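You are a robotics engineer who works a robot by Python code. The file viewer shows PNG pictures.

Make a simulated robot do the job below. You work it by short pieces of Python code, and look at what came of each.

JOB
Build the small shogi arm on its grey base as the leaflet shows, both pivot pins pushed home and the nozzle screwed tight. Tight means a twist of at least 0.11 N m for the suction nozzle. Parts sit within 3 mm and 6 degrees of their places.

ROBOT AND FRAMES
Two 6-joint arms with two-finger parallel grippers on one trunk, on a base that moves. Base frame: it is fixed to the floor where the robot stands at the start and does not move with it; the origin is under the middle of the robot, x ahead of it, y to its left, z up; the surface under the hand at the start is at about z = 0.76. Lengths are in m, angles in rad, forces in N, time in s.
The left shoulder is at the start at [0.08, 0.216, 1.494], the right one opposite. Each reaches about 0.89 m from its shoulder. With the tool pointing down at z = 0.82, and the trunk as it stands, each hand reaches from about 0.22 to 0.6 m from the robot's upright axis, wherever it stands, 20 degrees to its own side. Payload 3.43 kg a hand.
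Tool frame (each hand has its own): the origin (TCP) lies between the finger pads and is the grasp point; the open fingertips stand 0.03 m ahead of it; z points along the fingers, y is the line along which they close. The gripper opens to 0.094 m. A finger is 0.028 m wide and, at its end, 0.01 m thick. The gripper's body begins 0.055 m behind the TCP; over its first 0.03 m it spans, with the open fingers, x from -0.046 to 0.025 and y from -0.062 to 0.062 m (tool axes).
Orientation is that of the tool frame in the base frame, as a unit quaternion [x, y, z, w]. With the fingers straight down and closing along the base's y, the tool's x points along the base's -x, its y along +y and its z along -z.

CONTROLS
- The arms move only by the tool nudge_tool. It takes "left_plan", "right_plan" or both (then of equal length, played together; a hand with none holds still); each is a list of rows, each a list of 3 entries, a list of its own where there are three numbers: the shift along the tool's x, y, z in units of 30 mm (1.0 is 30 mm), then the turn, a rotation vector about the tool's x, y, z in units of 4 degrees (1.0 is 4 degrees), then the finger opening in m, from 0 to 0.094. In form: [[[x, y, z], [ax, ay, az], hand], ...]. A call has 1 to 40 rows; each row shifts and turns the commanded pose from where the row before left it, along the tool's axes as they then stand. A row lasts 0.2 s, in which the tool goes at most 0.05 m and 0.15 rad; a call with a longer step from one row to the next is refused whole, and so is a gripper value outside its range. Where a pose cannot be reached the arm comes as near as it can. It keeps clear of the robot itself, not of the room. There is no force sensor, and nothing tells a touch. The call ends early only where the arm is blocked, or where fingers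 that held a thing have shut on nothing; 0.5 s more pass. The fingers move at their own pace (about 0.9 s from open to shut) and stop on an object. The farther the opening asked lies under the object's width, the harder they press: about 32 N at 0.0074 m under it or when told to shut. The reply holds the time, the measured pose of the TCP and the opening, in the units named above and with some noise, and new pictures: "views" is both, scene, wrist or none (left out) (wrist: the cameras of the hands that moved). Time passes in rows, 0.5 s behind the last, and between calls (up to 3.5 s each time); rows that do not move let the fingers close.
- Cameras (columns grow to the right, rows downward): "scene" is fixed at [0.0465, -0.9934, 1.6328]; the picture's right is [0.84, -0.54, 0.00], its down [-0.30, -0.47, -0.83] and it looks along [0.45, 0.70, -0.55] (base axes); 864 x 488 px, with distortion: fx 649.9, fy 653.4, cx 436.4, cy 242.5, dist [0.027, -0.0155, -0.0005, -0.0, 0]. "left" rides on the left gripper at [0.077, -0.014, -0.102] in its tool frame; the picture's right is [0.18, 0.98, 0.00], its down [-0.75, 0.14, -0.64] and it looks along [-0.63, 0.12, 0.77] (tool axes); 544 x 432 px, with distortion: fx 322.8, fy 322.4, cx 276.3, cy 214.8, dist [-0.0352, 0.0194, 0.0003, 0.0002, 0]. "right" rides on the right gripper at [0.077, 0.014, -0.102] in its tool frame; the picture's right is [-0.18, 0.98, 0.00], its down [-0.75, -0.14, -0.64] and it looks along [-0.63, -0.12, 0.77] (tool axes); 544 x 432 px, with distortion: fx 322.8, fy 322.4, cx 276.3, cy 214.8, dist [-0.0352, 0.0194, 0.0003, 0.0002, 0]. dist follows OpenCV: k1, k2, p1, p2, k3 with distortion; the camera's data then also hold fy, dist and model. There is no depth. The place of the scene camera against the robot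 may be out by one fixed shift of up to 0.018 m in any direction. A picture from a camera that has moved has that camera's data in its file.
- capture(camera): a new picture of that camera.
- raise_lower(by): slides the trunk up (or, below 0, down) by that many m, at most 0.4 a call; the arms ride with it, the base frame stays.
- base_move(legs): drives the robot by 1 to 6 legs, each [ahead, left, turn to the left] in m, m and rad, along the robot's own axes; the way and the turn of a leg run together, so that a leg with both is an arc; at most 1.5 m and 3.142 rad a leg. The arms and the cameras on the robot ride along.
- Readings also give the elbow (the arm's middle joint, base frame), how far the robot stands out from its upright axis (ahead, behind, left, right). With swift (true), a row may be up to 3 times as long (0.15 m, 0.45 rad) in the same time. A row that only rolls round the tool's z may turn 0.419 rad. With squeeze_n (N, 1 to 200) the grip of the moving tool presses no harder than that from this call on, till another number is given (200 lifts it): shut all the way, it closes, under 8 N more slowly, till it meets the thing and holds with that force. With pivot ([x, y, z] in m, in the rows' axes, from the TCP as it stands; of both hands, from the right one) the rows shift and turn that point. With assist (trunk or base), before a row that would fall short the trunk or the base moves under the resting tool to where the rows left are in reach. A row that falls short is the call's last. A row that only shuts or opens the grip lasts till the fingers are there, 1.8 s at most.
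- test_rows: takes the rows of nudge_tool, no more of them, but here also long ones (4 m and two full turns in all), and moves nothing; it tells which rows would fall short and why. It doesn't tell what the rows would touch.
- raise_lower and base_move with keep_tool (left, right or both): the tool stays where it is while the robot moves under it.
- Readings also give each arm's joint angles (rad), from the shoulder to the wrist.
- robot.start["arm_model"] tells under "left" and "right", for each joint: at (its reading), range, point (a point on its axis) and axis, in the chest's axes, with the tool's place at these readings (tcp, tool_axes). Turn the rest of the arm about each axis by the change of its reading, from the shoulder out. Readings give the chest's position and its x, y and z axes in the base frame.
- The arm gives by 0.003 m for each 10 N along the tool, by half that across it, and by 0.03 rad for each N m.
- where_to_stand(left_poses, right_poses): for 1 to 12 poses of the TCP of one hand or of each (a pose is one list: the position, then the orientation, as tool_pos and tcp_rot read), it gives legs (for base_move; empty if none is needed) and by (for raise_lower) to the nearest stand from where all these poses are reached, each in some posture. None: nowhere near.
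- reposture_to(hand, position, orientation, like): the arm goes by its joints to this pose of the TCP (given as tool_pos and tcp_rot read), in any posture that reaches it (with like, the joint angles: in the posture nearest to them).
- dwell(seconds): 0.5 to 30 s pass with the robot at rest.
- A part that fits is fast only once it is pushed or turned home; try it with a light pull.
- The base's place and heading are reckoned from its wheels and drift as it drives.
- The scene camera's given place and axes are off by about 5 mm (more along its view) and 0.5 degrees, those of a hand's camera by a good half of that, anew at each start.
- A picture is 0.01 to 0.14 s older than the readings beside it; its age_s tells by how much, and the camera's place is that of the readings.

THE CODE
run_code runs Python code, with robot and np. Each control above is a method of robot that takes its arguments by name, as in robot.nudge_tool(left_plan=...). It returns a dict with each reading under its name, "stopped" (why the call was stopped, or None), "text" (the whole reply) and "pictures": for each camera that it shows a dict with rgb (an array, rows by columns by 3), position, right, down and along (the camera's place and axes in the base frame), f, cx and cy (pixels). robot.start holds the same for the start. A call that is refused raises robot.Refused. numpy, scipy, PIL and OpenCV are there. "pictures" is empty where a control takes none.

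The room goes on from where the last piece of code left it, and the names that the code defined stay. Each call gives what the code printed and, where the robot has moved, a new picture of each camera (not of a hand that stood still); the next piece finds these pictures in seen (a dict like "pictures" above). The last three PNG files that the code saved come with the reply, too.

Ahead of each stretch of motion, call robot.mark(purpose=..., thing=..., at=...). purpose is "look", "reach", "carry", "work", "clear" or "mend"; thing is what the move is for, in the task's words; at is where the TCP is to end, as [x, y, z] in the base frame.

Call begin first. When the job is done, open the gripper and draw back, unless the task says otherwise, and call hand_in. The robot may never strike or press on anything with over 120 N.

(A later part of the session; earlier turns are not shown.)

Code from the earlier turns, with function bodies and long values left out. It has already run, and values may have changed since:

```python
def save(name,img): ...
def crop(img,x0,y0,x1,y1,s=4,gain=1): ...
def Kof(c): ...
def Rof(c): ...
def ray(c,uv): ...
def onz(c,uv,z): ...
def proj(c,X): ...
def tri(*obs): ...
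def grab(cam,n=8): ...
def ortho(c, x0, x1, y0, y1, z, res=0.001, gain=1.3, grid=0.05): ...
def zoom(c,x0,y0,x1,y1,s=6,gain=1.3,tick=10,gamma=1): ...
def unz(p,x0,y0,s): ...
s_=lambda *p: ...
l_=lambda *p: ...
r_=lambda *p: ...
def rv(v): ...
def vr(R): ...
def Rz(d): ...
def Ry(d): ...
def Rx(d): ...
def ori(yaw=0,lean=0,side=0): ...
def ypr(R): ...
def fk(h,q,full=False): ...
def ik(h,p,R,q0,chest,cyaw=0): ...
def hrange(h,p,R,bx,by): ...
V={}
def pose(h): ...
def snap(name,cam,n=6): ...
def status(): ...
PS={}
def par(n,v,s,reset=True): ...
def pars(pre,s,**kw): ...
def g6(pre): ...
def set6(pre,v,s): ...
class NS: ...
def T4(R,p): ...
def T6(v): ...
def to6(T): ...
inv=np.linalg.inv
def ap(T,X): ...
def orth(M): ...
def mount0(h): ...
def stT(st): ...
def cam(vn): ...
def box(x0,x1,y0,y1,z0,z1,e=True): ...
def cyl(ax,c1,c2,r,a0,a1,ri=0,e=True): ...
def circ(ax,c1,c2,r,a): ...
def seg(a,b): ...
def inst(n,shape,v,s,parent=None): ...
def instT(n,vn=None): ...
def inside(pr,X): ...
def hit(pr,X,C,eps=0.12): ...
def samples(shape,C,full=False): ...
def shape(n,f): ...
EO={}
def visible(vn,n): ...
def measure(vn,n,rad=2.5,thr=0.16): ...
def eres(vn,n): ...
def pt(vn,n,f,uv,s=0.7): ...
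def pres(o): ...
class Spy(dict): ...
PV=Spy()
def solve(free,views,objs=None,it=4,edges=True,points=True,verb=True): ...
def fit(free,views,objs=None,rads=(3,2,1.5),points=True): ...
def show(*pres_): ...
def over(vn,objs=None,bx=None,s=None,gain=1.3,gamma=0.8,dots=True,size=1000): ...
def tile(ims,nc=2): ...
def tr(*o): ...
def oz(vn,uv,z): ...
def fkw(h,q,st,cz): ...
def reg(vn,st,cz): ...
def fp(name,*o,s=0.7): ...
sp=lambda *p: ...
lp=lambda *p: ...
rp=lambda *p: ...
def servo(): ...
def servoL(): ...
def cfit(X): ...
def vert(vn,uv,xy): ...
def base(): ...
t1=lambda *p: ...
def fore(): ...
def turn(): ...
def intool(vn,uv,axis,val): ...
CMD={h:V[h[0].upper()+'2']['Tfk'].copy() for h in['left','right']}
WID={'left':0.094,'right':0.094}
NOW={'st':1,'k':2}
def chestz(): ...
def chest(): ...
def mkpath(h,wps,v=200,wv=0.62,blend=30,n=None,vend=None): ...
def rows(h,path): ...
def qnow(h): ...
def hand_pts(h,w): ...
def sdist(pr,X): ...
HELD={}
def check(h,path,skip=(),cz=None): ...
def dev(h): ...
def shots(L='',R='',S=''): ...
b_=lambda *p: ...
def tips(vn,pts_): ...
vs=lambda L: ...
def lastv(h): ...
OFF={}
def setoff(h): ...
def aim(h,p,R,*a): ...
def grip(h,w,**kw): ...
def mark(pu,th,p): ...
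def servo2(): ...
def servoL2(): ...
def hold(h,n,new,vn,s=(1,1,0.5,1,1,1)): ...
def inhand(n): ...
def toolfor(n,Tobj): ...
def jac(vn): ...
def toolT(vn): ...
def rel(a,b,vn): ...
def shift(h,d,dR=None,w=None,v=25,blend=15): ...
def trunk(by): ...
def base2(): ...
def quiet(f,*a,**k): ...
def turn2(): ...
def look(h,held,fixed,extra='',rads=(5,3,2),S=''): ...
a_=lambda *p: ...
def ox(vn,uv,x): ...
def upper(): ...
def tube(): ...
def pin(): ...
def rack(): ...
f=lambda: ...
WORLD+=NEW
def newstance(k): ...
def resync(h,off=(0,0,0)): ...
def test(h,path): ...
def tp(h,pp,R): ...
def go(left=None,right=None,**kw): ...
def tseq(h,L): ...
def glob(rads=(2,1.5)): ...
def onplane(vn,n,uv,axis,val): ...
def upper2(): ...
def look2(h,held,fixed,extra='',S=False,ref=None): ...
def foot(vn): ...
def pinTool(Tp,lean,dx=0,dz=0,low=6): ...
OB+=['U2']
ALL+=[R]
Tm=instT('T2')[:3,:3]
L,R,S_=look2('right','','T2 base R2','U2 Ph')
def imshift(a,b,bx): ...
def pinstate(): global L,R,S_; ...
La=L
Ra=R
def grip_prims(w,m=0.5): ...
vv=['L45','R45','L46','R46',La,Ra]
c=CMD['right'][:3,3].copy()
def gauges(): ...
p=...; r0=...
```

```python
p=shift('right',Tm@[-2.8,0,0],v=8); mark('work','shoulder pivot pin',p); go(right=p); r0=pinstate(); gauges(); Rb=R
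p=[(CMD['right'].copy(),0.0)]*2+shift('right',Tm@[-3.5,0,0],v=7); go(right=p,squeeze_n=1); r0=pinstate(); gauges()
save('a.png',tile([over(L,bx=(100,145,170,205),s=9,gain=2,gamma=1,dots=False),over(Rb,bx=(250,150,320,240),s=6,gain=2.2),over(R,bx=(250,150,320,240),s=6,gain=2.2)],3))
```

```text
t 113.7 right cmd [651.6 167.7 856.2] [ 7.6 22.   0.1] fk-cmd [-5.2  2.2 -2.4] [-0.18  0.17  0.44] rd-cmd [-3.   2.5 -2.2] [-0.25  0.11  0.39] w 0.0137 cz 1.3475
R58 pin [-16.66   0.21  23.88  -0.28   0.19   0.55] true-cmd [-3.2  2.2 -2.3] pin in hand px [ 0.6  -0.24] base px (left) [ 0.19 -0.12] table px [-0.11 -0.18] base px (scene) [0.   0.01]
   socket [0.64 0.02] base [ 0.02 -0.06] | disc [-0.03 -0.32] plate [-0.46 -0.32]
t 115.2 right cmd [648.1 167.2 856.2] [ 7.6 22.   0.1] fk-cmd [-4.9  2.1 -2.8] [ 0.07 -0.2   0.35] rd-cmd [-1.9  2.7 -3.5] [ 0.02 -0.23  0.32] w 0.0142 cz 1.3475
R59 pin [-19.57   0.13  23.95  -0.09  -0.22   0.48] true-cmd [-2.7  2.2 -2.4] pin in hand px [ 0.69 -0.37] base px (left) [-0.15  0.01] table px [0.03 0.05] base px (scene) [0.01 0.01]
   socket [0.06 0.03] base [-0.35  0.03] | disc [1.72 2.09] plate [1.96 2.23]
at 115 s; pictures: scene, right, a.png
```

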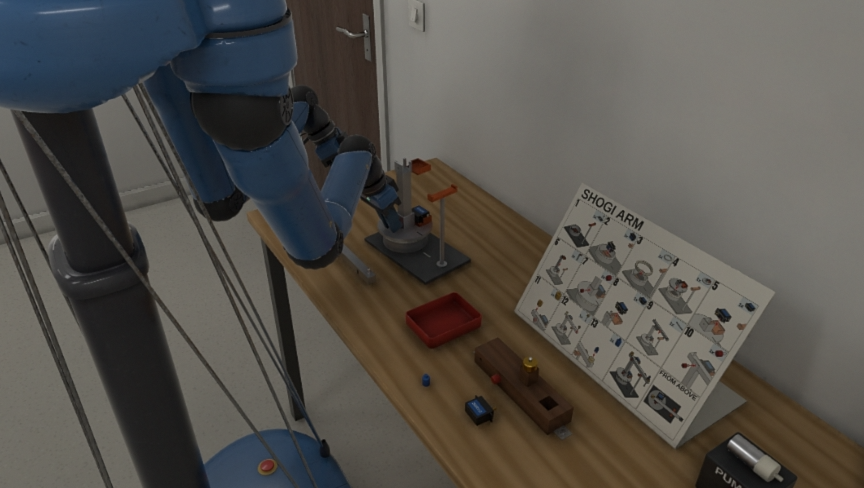

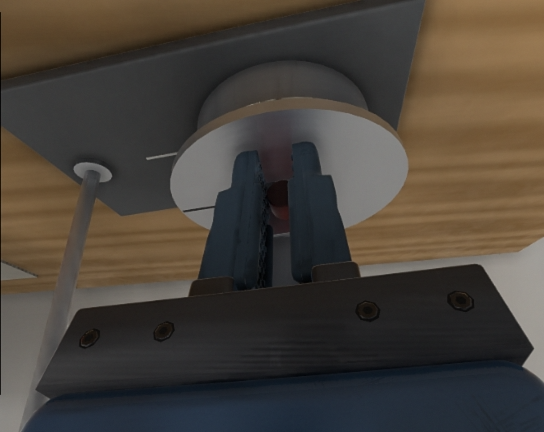

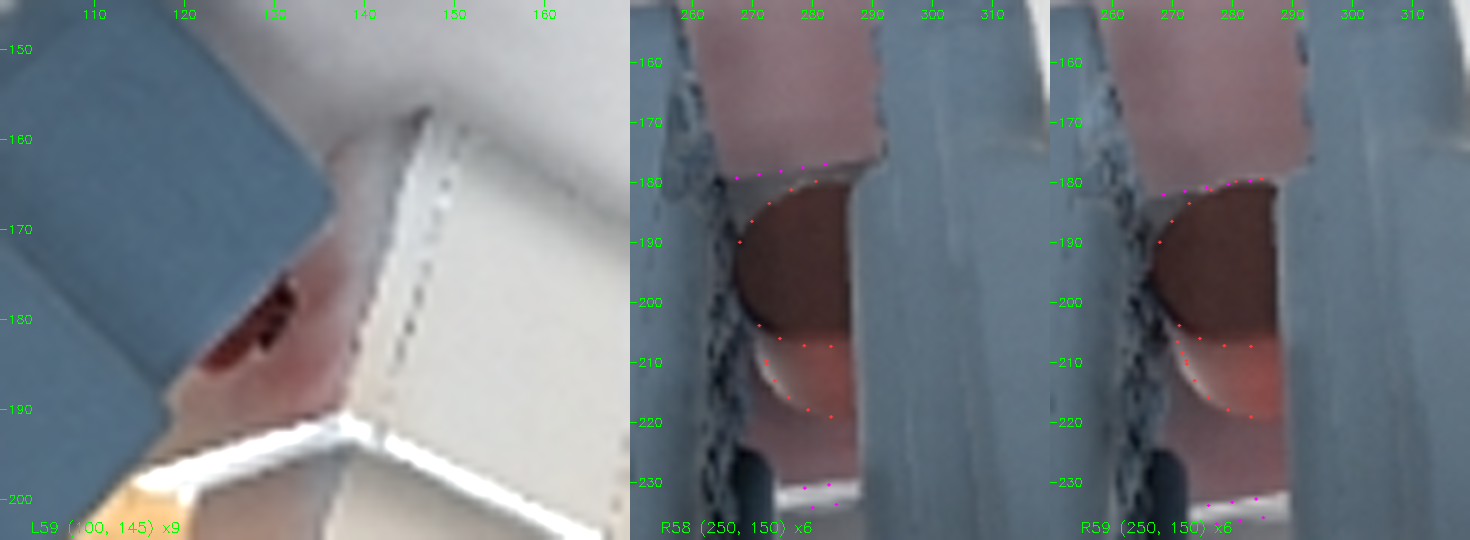

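```python
p=shift('right',Tm@[4.4,0,0],v=8); mark('work','shoulder pivot pin',p); go(right=p,squeeze_n=8); r0=pinstate()
T=CMD['right'].copy(); T[:3,3]+=Tm@[-0.8,0,0]; c=T[:3,3].copy(); WID['right']=0.034
p=[(T,0.034)]*3+mkpath('right',[(c+Tm@[-12,0,14],)],v=50,blend=20)
mark('clear','shoulder pivot pin',p); go(right=p); HELD.pop('right')
inst('P1b','pin',[-16.4,0,24,0,0,0],[2,0.7,0.7,0,2,2],'T2'); WORLD.append('P1b')
L,R,S_=look2('right','','T2 base R2','U2 P1b',S=True); fit(['P1b']+vs([L,R]),[L,R,S_],['P1b','T2'],rads=(2.5,2,1.5)); show('P1b')
save('a.png',tile([over(L,bx=(90,145,160,205),s=10,gain=1.8,gamma=1),over(R,bx=(220,120,340,240),s=6,gain=1.8)]))
```

```text
t 116.1 right cmd [652.5 167.9 856.2] [ 7.6 22.   0.1] fk-cmd [-5.6  1.  -3.3] [ 0.1  -0.05  0.32] rd-cmd [-4.5  1.8 -4.4] [ 0.01 -0.12  0.32] w 0.0138 cz 1.3475
R60 pin [-16.67   0.21  23.87  -0.07  -0.11   0.51] true-cmd [-4.2  2.1 -2.4] pin in hand px [ 0.68 -0.33] base px (left) [0.23 0.32] table px [-0.04 -0.08] base px (scene) [0.01 0.01]
t 118.1 right cmd [639.8 166.  870.2] [ 7.6 22.   0.1] fk-cmd [-4.6  0.9 -2.6] [ 0.06 -0.14  0.44] rd-cmd [-1.5  1.9 -2.2] [ 0.1  -0.11  0.46] w 0.0338 cz 1.3475
shots 61
L61/T2:161,0.13 L61/base:205,0.21 L61/R2:29,0.06 R61/T2:225,0.17 R61/base:231,0.27 R61/R2:10,0.16 S61/T2:381,0.30 S61/base:511,0.23 S61/R2:39,0.12
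vL61 x=0.16(0.26) y=-0.06(0.24) z=-0.13(0.25) a=0.01(0.06) b=-0.00(0.07) c=0.00(0.06)
vR61 x=0.94(0.11) y=0.60(0.09) z=0.70(0.13) a=-0.02(0.04) b=-0.03(0.06) c=0.03(0.05)
tool [637.6 167.7 868.5] true-cmd [-2.2  1.7 -1.8]
L61/T2:161,0.14 R61/T2:230,0.16 S61/T2:381,0.30 L61/P1b:18,0.23 R61/P1b:43,0.33
P1b x=-17.17(0.35) y=-0.19(0.20) z=23.64(0.29) b=-0.41(1.64) c=-0.42(1.33)
at 118 s; pictures: scene, right, a.png
```

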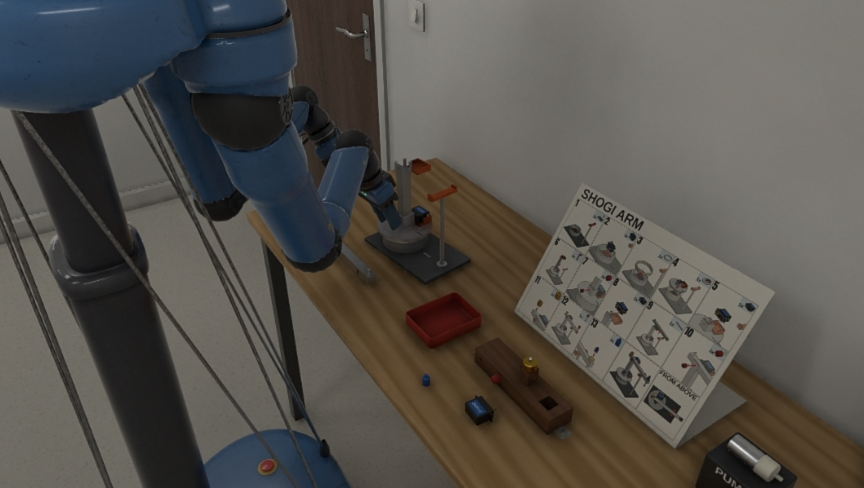

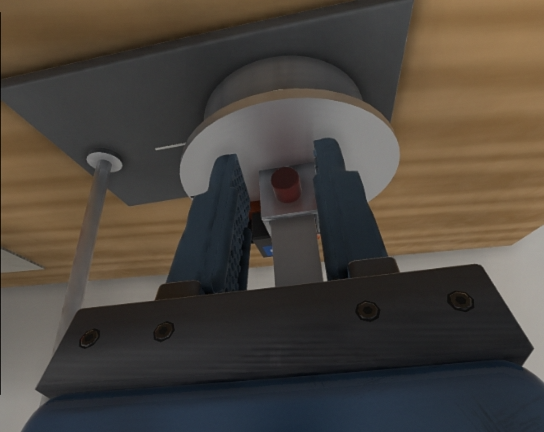

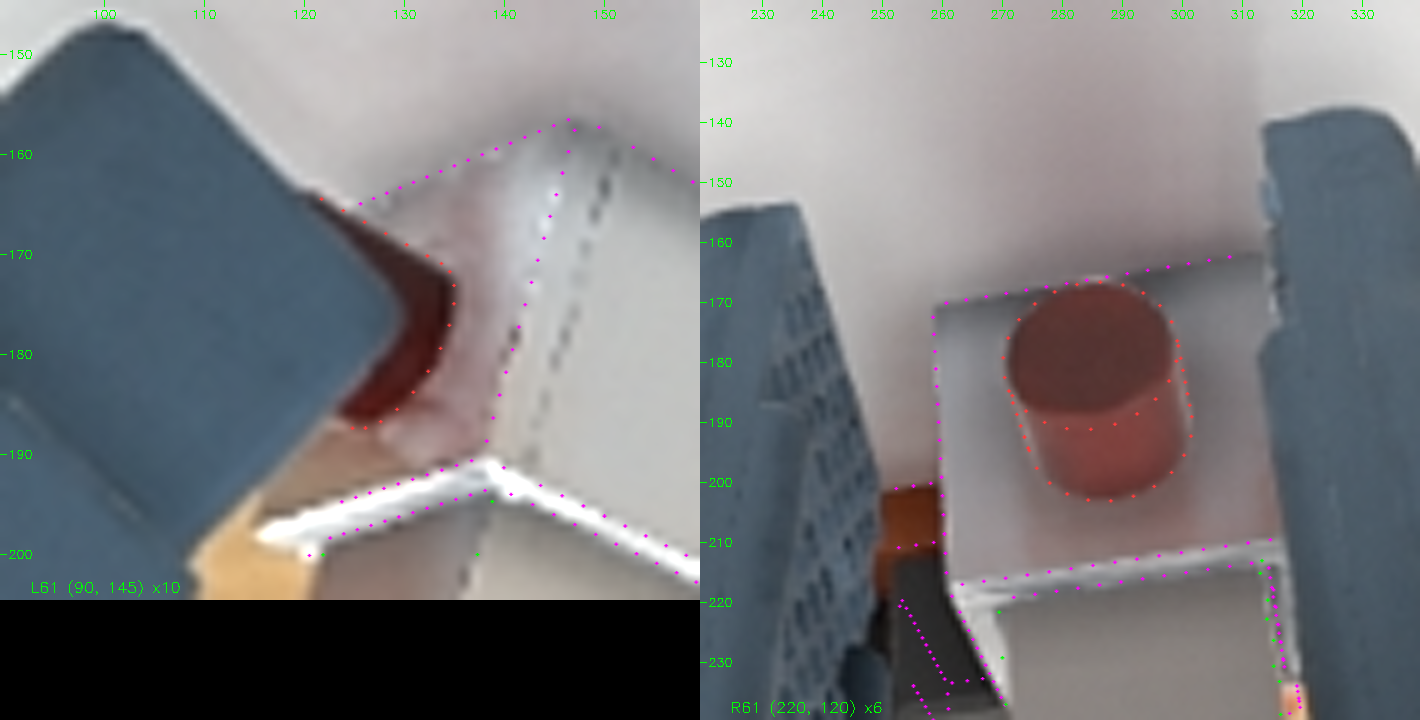

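```python
V['R41']['objs'].append('B');V['R42']['objs'].append('B'); ALL+=[R]; OB+=['P1b']; glob(rads=(3,2,1.5)); show('B','U2','T2')
OFF['right']=(np.array([0.3,-1.2,1.0]),Rz(-0.2)); g=ap(instT('B'),[-10,0,34.3]); yw=PV['B.c']-360; print(g,yw)
c=CMD['right'][:3,3].copy()
p=mkpath('right',[([600,150,892],ori(-8,15),0.04),([570,60,892],ori(-40,5)),([550,-120,880],ori(-100,0)),([532,-300,862],ori(-160,0),0.064),aim('right',g+[0,0,30],ori(yw),0.064)],wv=0.68,blend=35); check('right',p)
check('right',[(T4(ori(yw),g),0.052)])
mark('reach','elbow servo',g); go(right=p)
vn=look('right','','B',rads=(6,4,2)); L='L'+vn[1:]; V[L]['objs']='T2 base R2 U2 P1b'.split(); fit(['P1b','v'+L],[L,'R61'],rads=(2,1.5)); show('P1b')
save('a.png',tile([over(vn,size=700),over(L,bx=(90,145,160,205),s=10,gain=1.6,gamma=1)]))
```

```text
B x=513.50(0.50) y=-355.21(0.40) c=177.32(0.19)
U2 x=-0.25(0.52) y=0.21(0.63) z=158.69(0.45) a=-0.22(0.33) b=-0.17(0.31) c=0.16(0.47)
T2 x=-0.15(0.09) y=0.22(0.09) z=52.37(0.13) a=-0.04(0.05) b=0.00(0.06) c=0.09(0.08)
[ 523.4913 -355.6797  795.9763] -182.67760299533728
right 27 rows; joint margin -0.00 at (row,j) (12, 6) dq 0.11 q [ 0.43 -0.13  0.    1.97 -0.   -1.84  2.75] near: {('fing', 'R2'): (27.1, 0), ('fing', 'T2'): (15.2, 0), ('fing', 'U2'): (19.8, 0), ('fing', 'P1b'): (10.2, 0), ('body', 'U2'): (20.3, 0), ('fing', 'B'): (17.2, 26)}
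right 1 rows; joint margin -0.53 at (row,j) (0, 7) dq 4.26 q [ 0.43 -0.14  0.    1.88 -0.   -1.74 -3.53] near: {('fing', 'table'): (4.5, 0), ('fing', 'B'): (1.5, 0)}
t 123.8 right cmd [ 523.8 -356.9  827. ] [177.1  -0.    0. ] fk-cmd [-3.4 -0.6 -1.5] [ 0.22 -0.18  0.23] rd-cmd [-1.7 -1.3 -1.8] [ 0.22 -0.23  0.13] w 0.0635 cz 1.3475
shots 62
R62/B:244,0.22
vR62 x=0.27(0.15) y=-0.26(0.09) z=-0.03(0.31) a=-0.00(0.08) b=0.01(0.08) c=-0.00(0.07)
tool [ 522.1 -357.4  825.9] true-cmd [-1.7 -0.5 -1.1]
R61/T2:230,0.16 R61/base:233,0.27 R61/R2:10,0.13 R61/P1b:44,0.33 R61/U2:19,0.32 L62/T2:190,0.11 L62/base:234,0.20 L62/R2:29,0.09 L62/U2:19,0.23 L62/P1b:47,0.42
P1b x=-16.93(0.23) y=-0.21(0.19) z=23.51(0.26) b=-0.53(1.38) c=0.19(1.14)
at 124 s; pictures: scene, right, a.png
```

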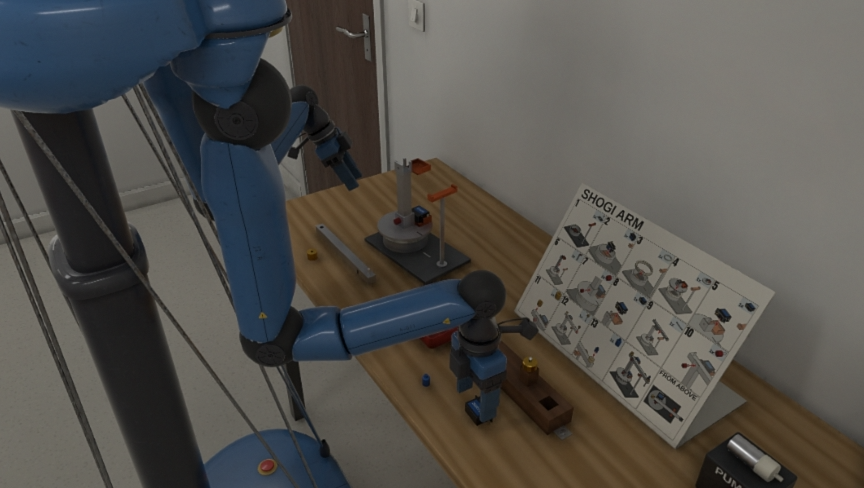

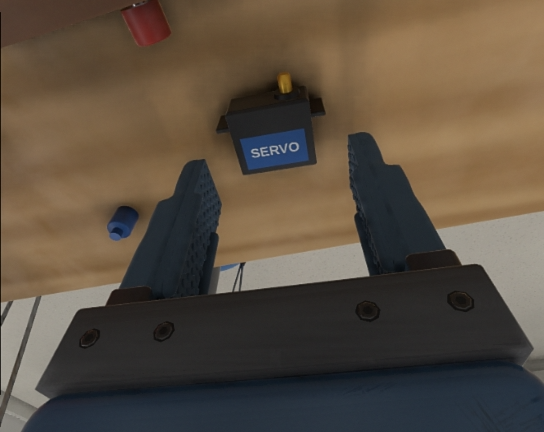

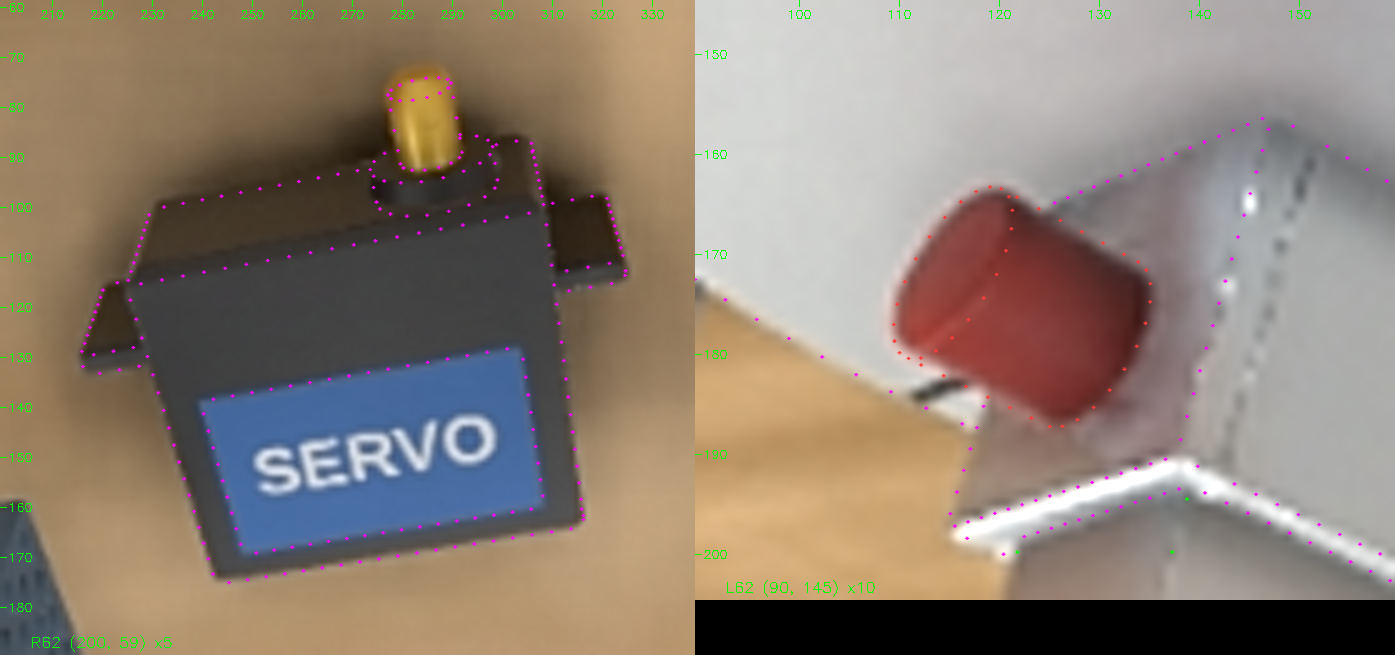

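```python
V[vn]['objs']+=['N','P2','rack']; ALL+=[vn]; glob(rads=(3,2,1.5)); show('B','N','nz','P2','pn','mright','fg','table')
setoff('right'); g=ap(instT('B'),[-9.7,0,34.6]); yw=PV['B.c']
p=mkpath('right',[aim('right',g+[0,0,12],ori(yw),0.06),aim('right',g,ori(yw),0.054)],v=55,blend=25); check('right',p)
mark('reach','elbow servo',p); go(right=p); vn=look('right','','B N'); t6=to6(inv(instT('B'))@toolT(vn)); print(t6)
if -11<t6[0]<-8 and 33<t6[2]<35.8:
    go(right=[(CMD['right'].copy(),0.0)],squeeze_n=12)
    vn=look('right','','N','Bh') if False else shots('','Bh N','')[1]
    hold('right','B','Bh','R%d'%(NOW['k']-1),(1,1.5,0.4,0.2,0.2,1)); fit(['Bh'],[vn],['Bh'],rads=(4,3,2,1.5)); print(to6(inhand('Bh')))
```

```text
B x=513.49(0.49) y=-355.23(0.39) c=177.35(0.15)
N x=490.68(0.42) y=-244.20(0.39)
nz R=7.24(0.09) h=15.89(0.29) r=3.30(0.15) H=21.96(0.32)
P2 x=-28.28(0.12) y=30.10(0.13) z=21.26(0.12)
pn R=7.54(0.05) h=12.55(0.15) r=2.90(0.29) L=15.00(1.00)
mright x=-0.79(0.23) y=-3.95(0.21) z=-3.17(0.27) a=-0.25(0.04) b=-0.11(0.08) c=-0.02(0.09)
fg x=13.77(0.10) z=27.85(0.34) dy=0.67(0.11)
table z=761.63(0.41)
right 4 rows; joint margin 0.18 at (row,j) (0, 6) dq 0.03 q [ 0.42 -0.13  0.    1.88 -0.   -1.75  2.76] near: {('fing', 'B'): (0.2, 3), ('fing', 'table'): (5.6, 3)}
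t 125.1 right cmd [ 525.  -355.1  797.3] [177.1   0.1   0.2] fk-cmd [-3.2  1.5 -0.9] [0.02 0.16 0.42] rd-cmd [-1.6  0.8 -1.3] [-0.02  0.25  0.33] w 0.0549 cz 1.3475
shots 63
R63/B:241,0.29 R63/N:71,0.20
vR63 x=0.28(0.11) y=-0.80(0.06) z=0.37(0.18) a=-0.01(0.07) b=0.02(0.08) c=-0.02(0.05)
tool [ 523.5 -354.1  797.1] true-cmd [-1.5  1.  -0.2]
[  -9.9363   -1.5764   35.5114 -179.7562    0.3253  179.8316]
t 126.8 right cmd [ 525.  -355.1  797.3] [177.1   0.1   0.2] fk-cmd [-2.5  1.2 -1. ] [0.02 0.16 0.31] rd-cmd [-1.2  0.9 -1.6] [-0.02  0.25  0.33] w 0.0398 cz 1.3475
shots 64
R64/Bh:219,0.27
[ -10.0047   -0.147    35.4354 -179.792    -0.4396  179.9384]
at 127 s; pictures: scene, right
```

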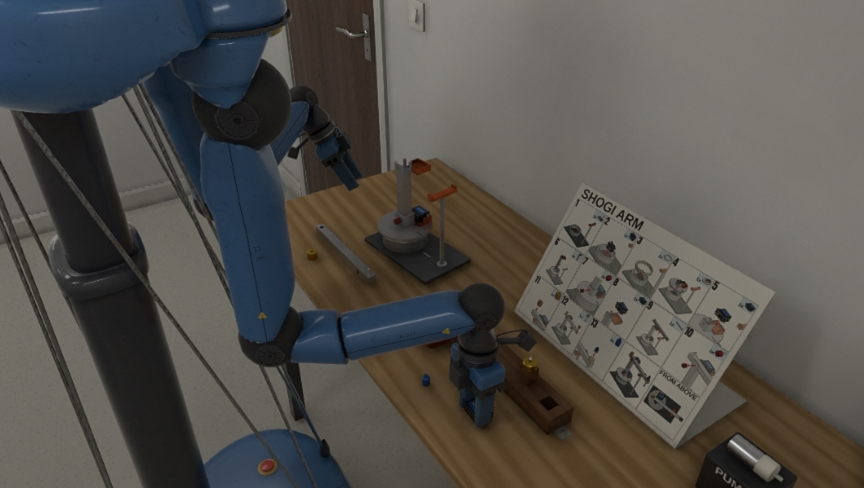

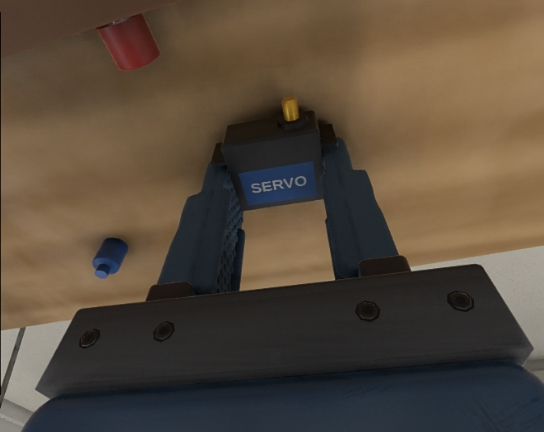

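```python
Tg=toolfor('Bh',instT('U2')@T6([62,-10.1,5,0,0,0])); g=Tg[:3,3]; print(g,ypr(Tg[:3,:3])); ALL+=['R63']
mark('carry','elbow servo',g); trunk(0.085)
vn=shots('','Bh','')[1]; PS['Bh.z']=2; fit(['Bh'],[vn],['Bh'],rads=(4,3,2,1.5)); print(to6(inhand('Bh')),imshift('R64',vn,(240,150,320,205))); PS['Bh.z']=0.4
OFF['right']=(np.array([2.0,-1.8,1.5]),Rz(-0.3))
p=mkpath('right',[([600,-260,925],ori(-125)),([700,-100,992],ori(-62)),([748,30,1022],ori(-22)),aim('right',g+[6,-12,6],ori(5)),aim('right',g,Tg[:3,:3],None,50)],wv=0.68,blend=35); check('right',p); print(test('right',p))
```

```text
[ 741.9128  174.0926 1013.2182] [ 8.394   0.6059 -0.0336]
t 128.4 left cmd [626.7 334.3 985. ] [-35.1  28.    0. ] fk-cmd [-2.1  0.6  1.3] [-0.18 -0.05  0.25] rd-cmd [0.3 1.4 1.1] [-0.15 -0.23  0.31] w 0.0425 cz 1.4325
t 128.4 right cmd [ 525.  -355.1  882.3] [177.1   0.1   0.2] fk-cmd [-3.3  1.4 -0.9] [-0.16  0.05  0.35] rd-cmd [ 0.4  0.9 -1. ] [-0.26  0.03  0.33] w 0.0398 cz 1.4325
shots 65
R65/Bh:215,0.25
[  -9.837    -0.131    35.1856 -179.7967   -0.4284  179.9165] [-0.05 -0.09]
right 28 rows; joint margin 0.04 at (row,j) (15, 6) dq 0.18 q [-0.68  0.96  0.    0.61 -0.01 -1.57  0.54] near: {('load', 'base'): (14.3, 20), ('fing', 'base'): (18.2, 20), ('fing', 'U2'): (12.5, 27), ('load', 'U2'): (7.2, 27)}
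every row is in reach
at 128 s; pictures: scene, right, left
```

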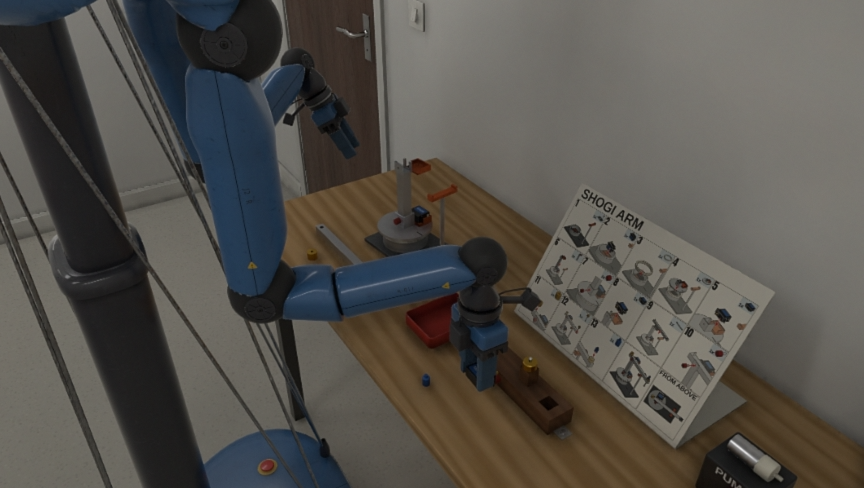

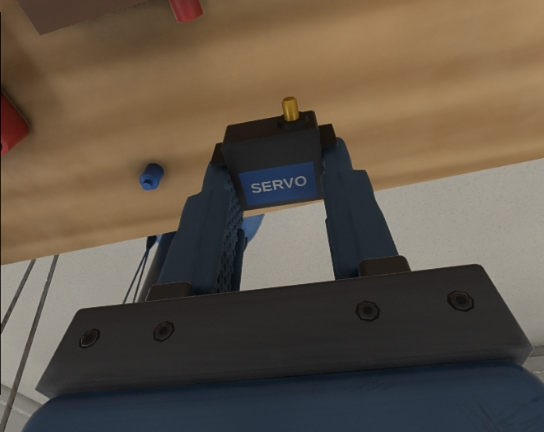

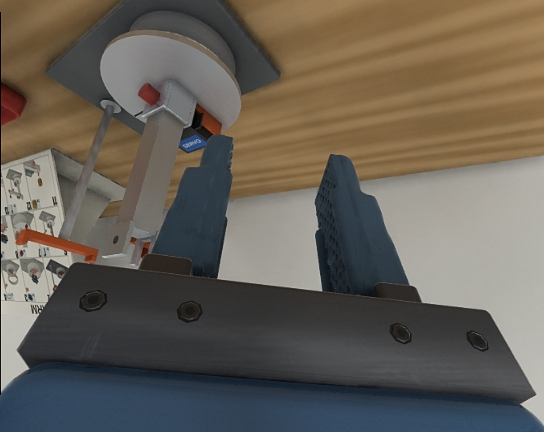

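```python
V['L65']['objs']='base T2 R2 U2 P1b C2'.split(); ALL+=['L65']
mark('carry','elbow servo',p); go(right=p)
vn=look('right','Bh','U2 base T2','C2 R2',S='U2 Bh'); ALL+=[vn,'R64']; OB+=['Bh']; glob(rads=(3,2,1.5)); show('U2','up','Bh','v'+vn); print(rel('Bh','U2',vn))
save('a.png',over(vn,bx=(170,0,390,220),size=1100))
```

```text
t 134.8 right cmd [ 743.9  172.3 1014.7] [ 8.1  0.6 -0. ] fk-cmd [-3.5  0.6 -0.8] [-0.11  0.03  0.09] rd-cmd [-0.9  1.5 -1.1] [-0.01  0.03  0.17] w 0.0398 cz 1.4325
shots 66
R66/U2:204,0.57 R66/base:242,0.23 R66/T2:62,0.10 R66/Bh:214,0.21
vR66 x=0.07(0.09) y=1.33(0.08) z=0.86(0.15) a=0.03(0.03) b=-0.13(0.04) c=0.10(0.04)
tool [ 741.6  174.2 1014.4] true-cmd [-2.3  1.9 -0.3]
in hand [  -9.94   -0.14   35.33 -179.79   -0.44  179.85]  rel U2 [ 61.64 -10.07   6.33  -0.22  -0.    -0.22]
U2 x=-0.05(0.21) y=-0.17(0.21) z=158.92(0.26) a=0.02(0.13) b=0.10(0.13) c=-0.12(0.23)
up w=11.96(0.03) L=152.02(0.30) ft=10.72(0.26) fo=14.31(0.09) fi=10.42(0.09) fb=13.91(0.21) fh=11.51(0.20) sl=7.14(0.07) px0=14.55(0.16) px1=53.83(0.21) pxi=51.08(0.24) pxw=25.49(0.16) py=-9.95(0.11) pl=23.25(0.09) pil=20.41(0.11) pb=-14.08(0.21) pf=-10.16(0.22) ph=-0.74(0.21) hr=3.23(0.13) hz=-135.25(0.27) hr2=3.36(0.08)
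Bh x=0.06(0.20) y=-1.48(0.14) z=0.13(0.25) a=0.05(0.18) b=0.17(0.17) c=0.04(0.19)
vR66 x=0.24(0.36) y=0.72(0.35) z=0.27(0.40) a=0.07(0.06) b=-0.06(0.05) c=0.03(0.06)
[61.48 -9.88  6.09 -0.34 -0.18 -0.04]
at 135 s; pictures: scene, right, a.png
```

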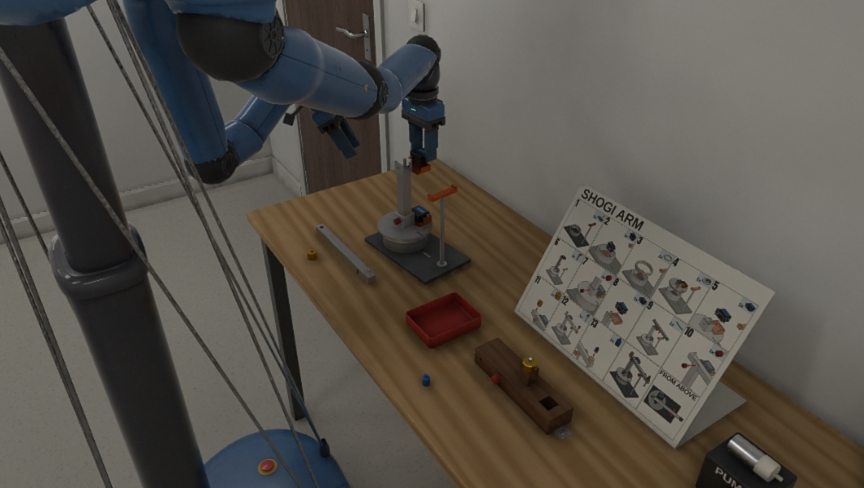

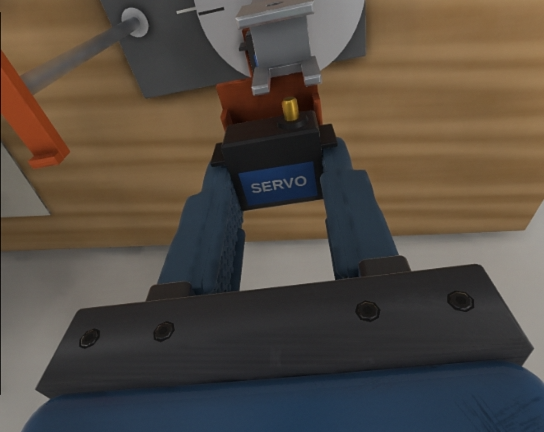

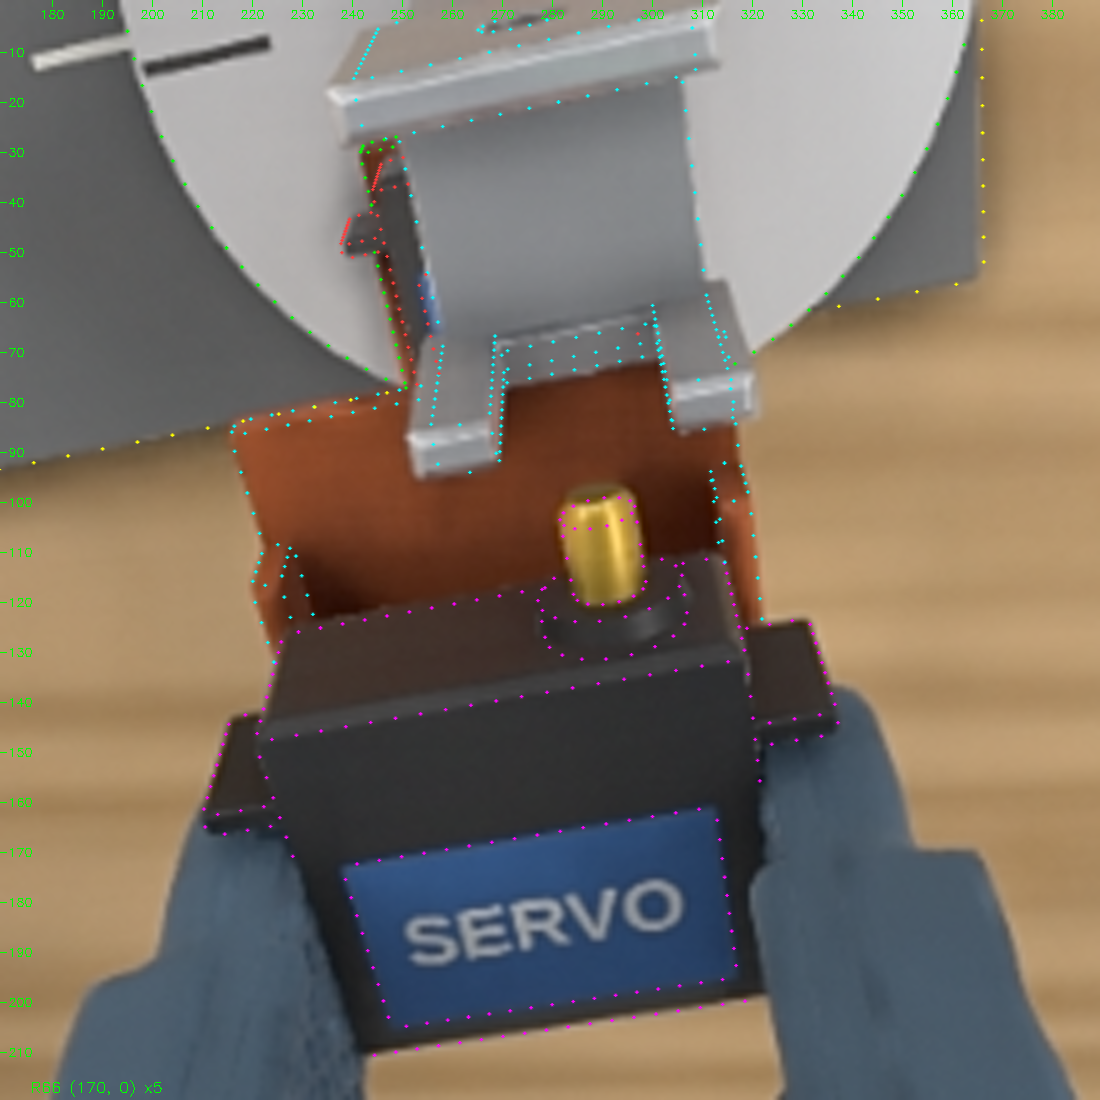

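```python
par('up.fw',13.7,0.7); par('up.sill',-7.5,1.5)
def upper3():
    s=NS('up')
    o=[box(-s.w,s.w,-s.w,s.w,-s.L,-s.ft),box(-s.fo,-s.fi,-s.fw,s.fw,-s.fb,s.fh),circ('x',0,0,s.hr,-s.fo),box(s.px0,s.px1,s.py-s.pl,s.py+s.pl,s.pb,s.pf),box(s.pxi,s.px1,s.py-s.pl,s.py+s.pl,s.pf,s.ph),circ('x',0,s.hz,s.hr2,-s.w),box(s.fi,s.fo,-s.sl,s.sl,-s.fb,s.sill)]
    for k in(-1,1): o+=[box(s.fi,s.fo,k*s.sl,k*s.fw,-s.fb,s.fh),box(s.pxw,s.pxi,s.py+k*s.pil,s.py+k*s.pl,s.pf,s.ph)]
    return o
shape('upper',upper3); PV['up.pxw']=27.7; glob(rads=(3,2,1.5)); show('up','U2'); r0=rel('Bh','U2',vn); print(r0)
Um=instT('U2')[:3,:3]; c=CMD['right'][:3,3].copy(); x=PV['up.fo']+36.2
p=mkpath('right',[(c+Um@([x,-10.0,3]-r0[:3]),),(c+Um@([x,-10.0,-6.5]-r0[:3]),None,None,14)],v=25,blend=15); check('right',p)
mark('carry','elbow servo',p); go(right=p)
vn=look('right','Bh','U2 base T2','C2 R2'); save('a.png',over(vn,bx=(170,0,390,220),size=900))
```

```text
up w=11.94(0.03) L=152.06(0.29) ft=10.55(0.32) fo=14.23(0.06) fi=10.42(0.07) fb=13.90(0.20) fh=11.57(0.19) sl=7.12(0.08) px0=14.44(0.16) px1=53.74(0.21) pxi=50.96(0.23) pxw=25.81(0.21) py=-9.94(0.11) pl=23.26(0.10) pil=20.45(0.12) pb=-14.07(0.20) pf=-10.15(0.22) ph=-0.72(0.21) hr=3.22(0.13) hz=-135.29(0.27) hr2=3.36(0.08) fw=13.87(0.07) sill=-7.76(0.27)
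U2 x=-0.15(0.20) y=-0.21(0.20) z=158.94(0.26) a=0.03(0.12) b=0.03(0.12) c=-0.13(0.21)
[61.53 -9.88  5.99 -0.35 -0.1  -0.02]
right 7 rows; joint margin 0.40 at (row,j) (2, 6) dq 0.04 q [-0.69  0.91  0.    0.68 -0.01 -1.58  0.54] near: {('fing', 'U2'): (-0.0, 6), ('load', 'U2'): (-1.4, 5)}
t 136.3 right cmd [ 732.9  170.6 1002.2] [ 8.1  0.6 -0. ] fk-cmd [-4.2  1.7 -0. ] [-0.03 -0.06  0.2 ] rd-cmd [-1.6  1.7 -1. ] [-0.01  0.03  0.17] w 0.0398 cz 1.4325
shots 67
R67/U2:241,0.21 R67/base:253,0.25 R67/T2:80,0.13 R67/Bh:199,0.18
vR67 x=0.05(0.06) y=-0.57(0.05) z=-0.06(0.12) a=0.14(0.03) b=-0.08(0.03) c=0.08(0.04)
tool [ 730.1  172.  1002.2] true-cmd [-2.9  1.3 -0.1]
in hand [  -9.83   -0.11   35.47 -179.77   -0.43  179.88]  rel U2 [49.76 -9.93 -6.01 -0.25 -0.3   0.14]
at 136 s; pictures: scene, right, a.png
```

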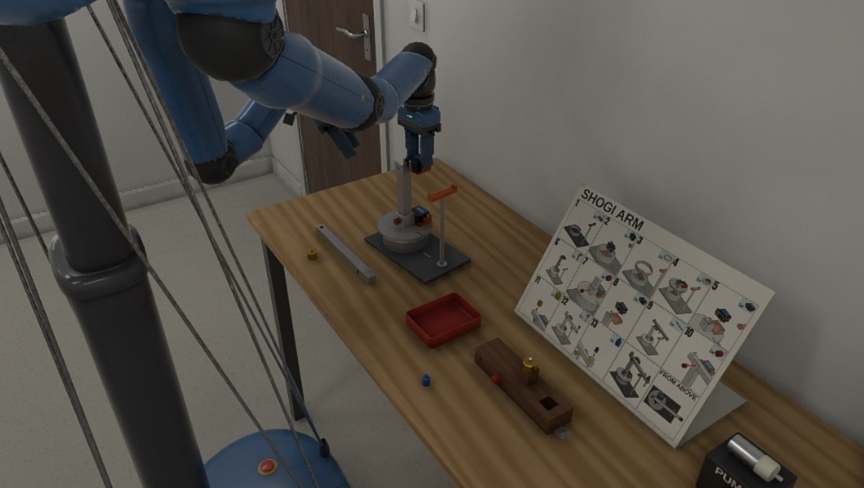

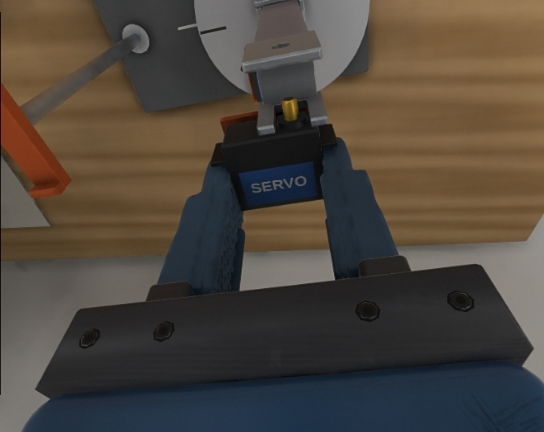

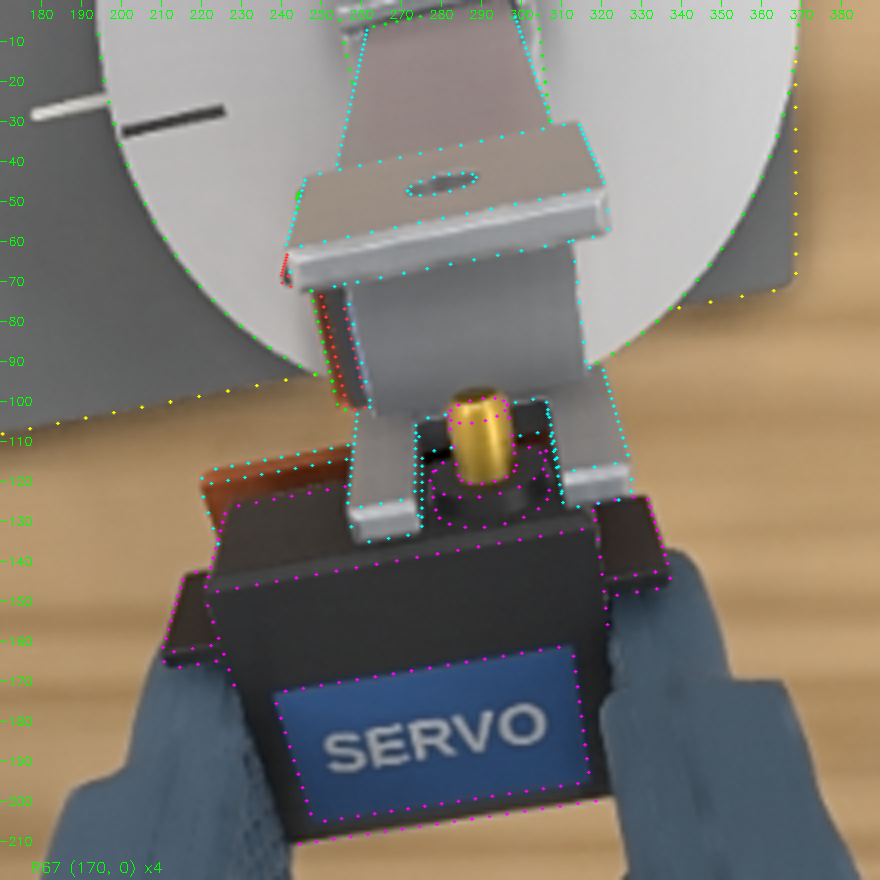

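```python
ALL+=[vn]
T=CMD['right'].copy();T[:3,3]+=Um@[0.4,0,0.3]; WID['right']=0.05
p=[(T,0.05)]*3+shift('right',[0,0,24],v=60,blend=20)
mark('clear','elbow servo',p); go(right=p); HELD.pop('right')
inst('B2','servoL',[50.2,-10,-10.1,0,0,0],[1,0.7,3,2,2,1.5],'U2'); WORLD.append('B2'); OB+=['B2']
vn=look('right','','U2 base T2','R2 C2 B2',S='U2 B2 T2 C2 base R2 P1b'); fit(['B2','U2','v'+vn],[vn,'S'+vn[1:]],['B2','U2','T2','base'],rads=(4,3,2,1.5)); show('B2','U2'); save('a.png',over(vn,bx=(170,0,390,220),size=900))
```

```text
t 138.4 right cmd [ 732.9  170.6 1026.2] [ 8.1  0.6 -0. ] fk-cmd [-4.5  1.5  0.4] [ 0.01 -0.1   0.16] rd-cmd [-2.4  1.4 -0.6] [-0.01  0.03  0.17] w 0.0506 cz 1.4325
shots 68
R68/U2:202,0.51 R68/base:282,0.18 R68/T2:68,0.19
vR68 x=0.25(0.11) y=-0.04(0.08) z=-0.47(0.13) a=0.09(0.03) b=0.08(0.04) c=-0.05(0.04)
tool [ 729.9  172.2 1026.2] true-cmd [-3.   1.6 -0.1]
R68/U2:237,0.42 R68/base:282,0.16 R68/T2:76,0.15 R68/B2:213,0.32 S68/U2:313,0.45 S68/B2:192,0.45 S68/T2:341,0.25 S68/base:509,0.21
B2 x=50.99(0.23) y=-9.70(0.24) z=-9.76(0.41) a=-0.09(0.57) b=-1.21(0.57) c=0.10(0.32)
U2 x=1.08(0.17) y=-0.30(0.17) z=158.68(0.28) a=0.17(0.14) b=-0.36(0.19) c=0.25(0.17)
at 138 s; pictures: scene, right, a.png
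```

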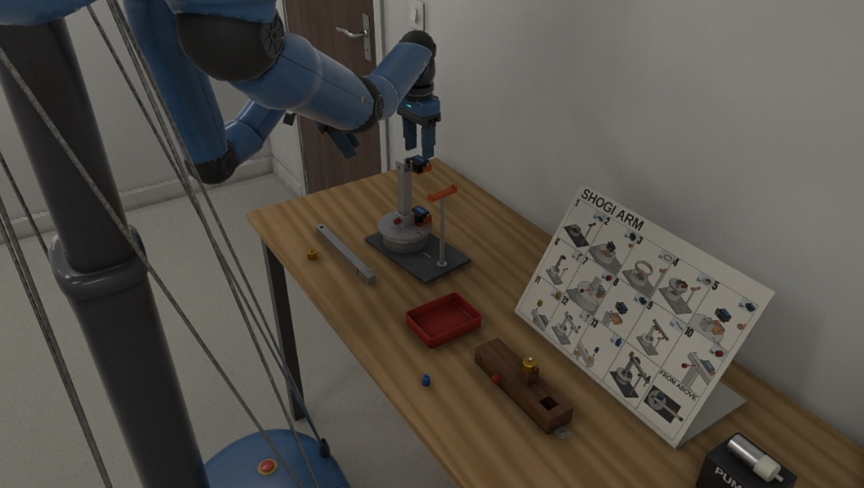

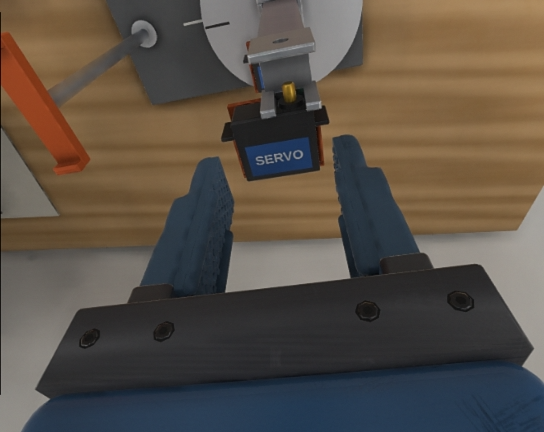

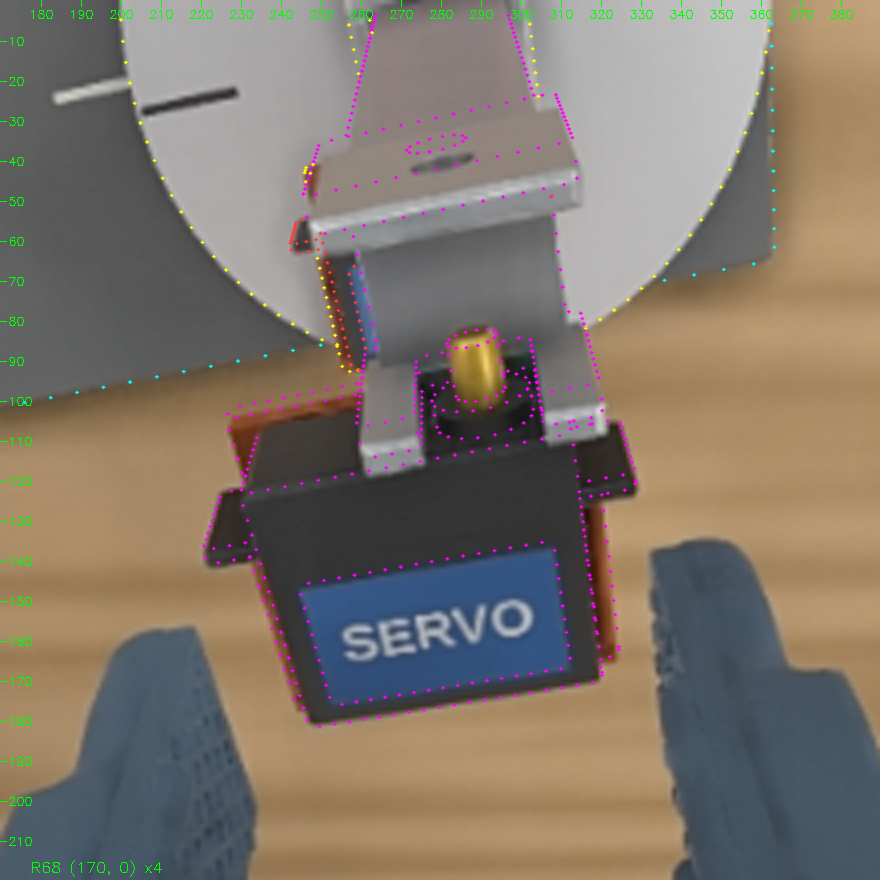

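```python
shape('upperF',lambda:[]); inst('UF','none',[0,0,21,0,1.2,0],[0.3,0.3,0.5,2,2,2],'T2'); inst('U3','upper',[0,0,158.9-21,0,0,0],[0]*6,'UF')
inst('B2','servoL',[50.2,-10,-10.1,0,0,0],[1,0.7,3,2,2,1.5],'U3')
Sv='S'+vn[1:];L='L'+vn[1:]
for v in(vn,Sv): V[v]['objs']=[('U3' if o=='U2' else o) for o in V[v]['objs']]; EO.pop((v,'U2'),None)
V[L]['objs']='base T2 R2 U3 P1b C2 B2'.split(); WORLD[WORLD.index('U2')]='U3'; OB+=['UF']; ALL+=[vn,L]
fit(['B2','UF']+vs([vn,L]),[vn,Sv,L],rads=(4,3,2,1.5)); glob(); show('B2','UF','T2','P1b'); print(rel('U3','base',vn),rel('B2','base',vn))
save('a.png',tile([over(vn,bx=(170,0,390,220),size=900),over(L,bx=(70,0,250,270),s=4)]))
```

```text
R68/base:281,0.17 R68/T2:81,0.15 R68/B2:221,0.16 S68/B2:191,0.43 S68/T2:339,0.25 S68/base:509,0.21 R68/U3:262,0.21 R68/C2:38,0.35 S68/U3:324,0.21 S68/C2:161,0.42 S68/R2:39,0.11 S68/P1b:47,0.34 L68/base:315,0.17 L68/T2:306,0.12 L68/R2:19,0.15 L68/U3:132,0.16 L68/P1b:47,0.23 L68/C2:75,0.17 L68/B2:5,0.49
B2 x=49.33(0.26) y=-9.72(0.27) z=-10.17(0.45) a=-0.24(0.60) b=0.20(0.47) c=-0.10(0.31)
UF x=-0.05(0.21) y=-0.08(0.21) z=21.19(0.25) a=0.06(0.12) b=1.09(0.12) c=-0.10(0.18)
T2 x=-0.17(0.07) y=0.28(0.08) z=52.43(0.12) a=-0.05(0.04) b=0.02(0.06) c=0.10(0.08)
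P1b x=-16.72(0.20) y=0.05(0.19) z=23.55(0.24) b=-1.62(1.09) c=0.70(0.97)
[  2.46   0.19 211.5    0.01   1.11   0.  ] [ 51.58  -9.53 200.37  -0.22   1.31  -0.1 ]
at 138 s; pictures: a.png
```

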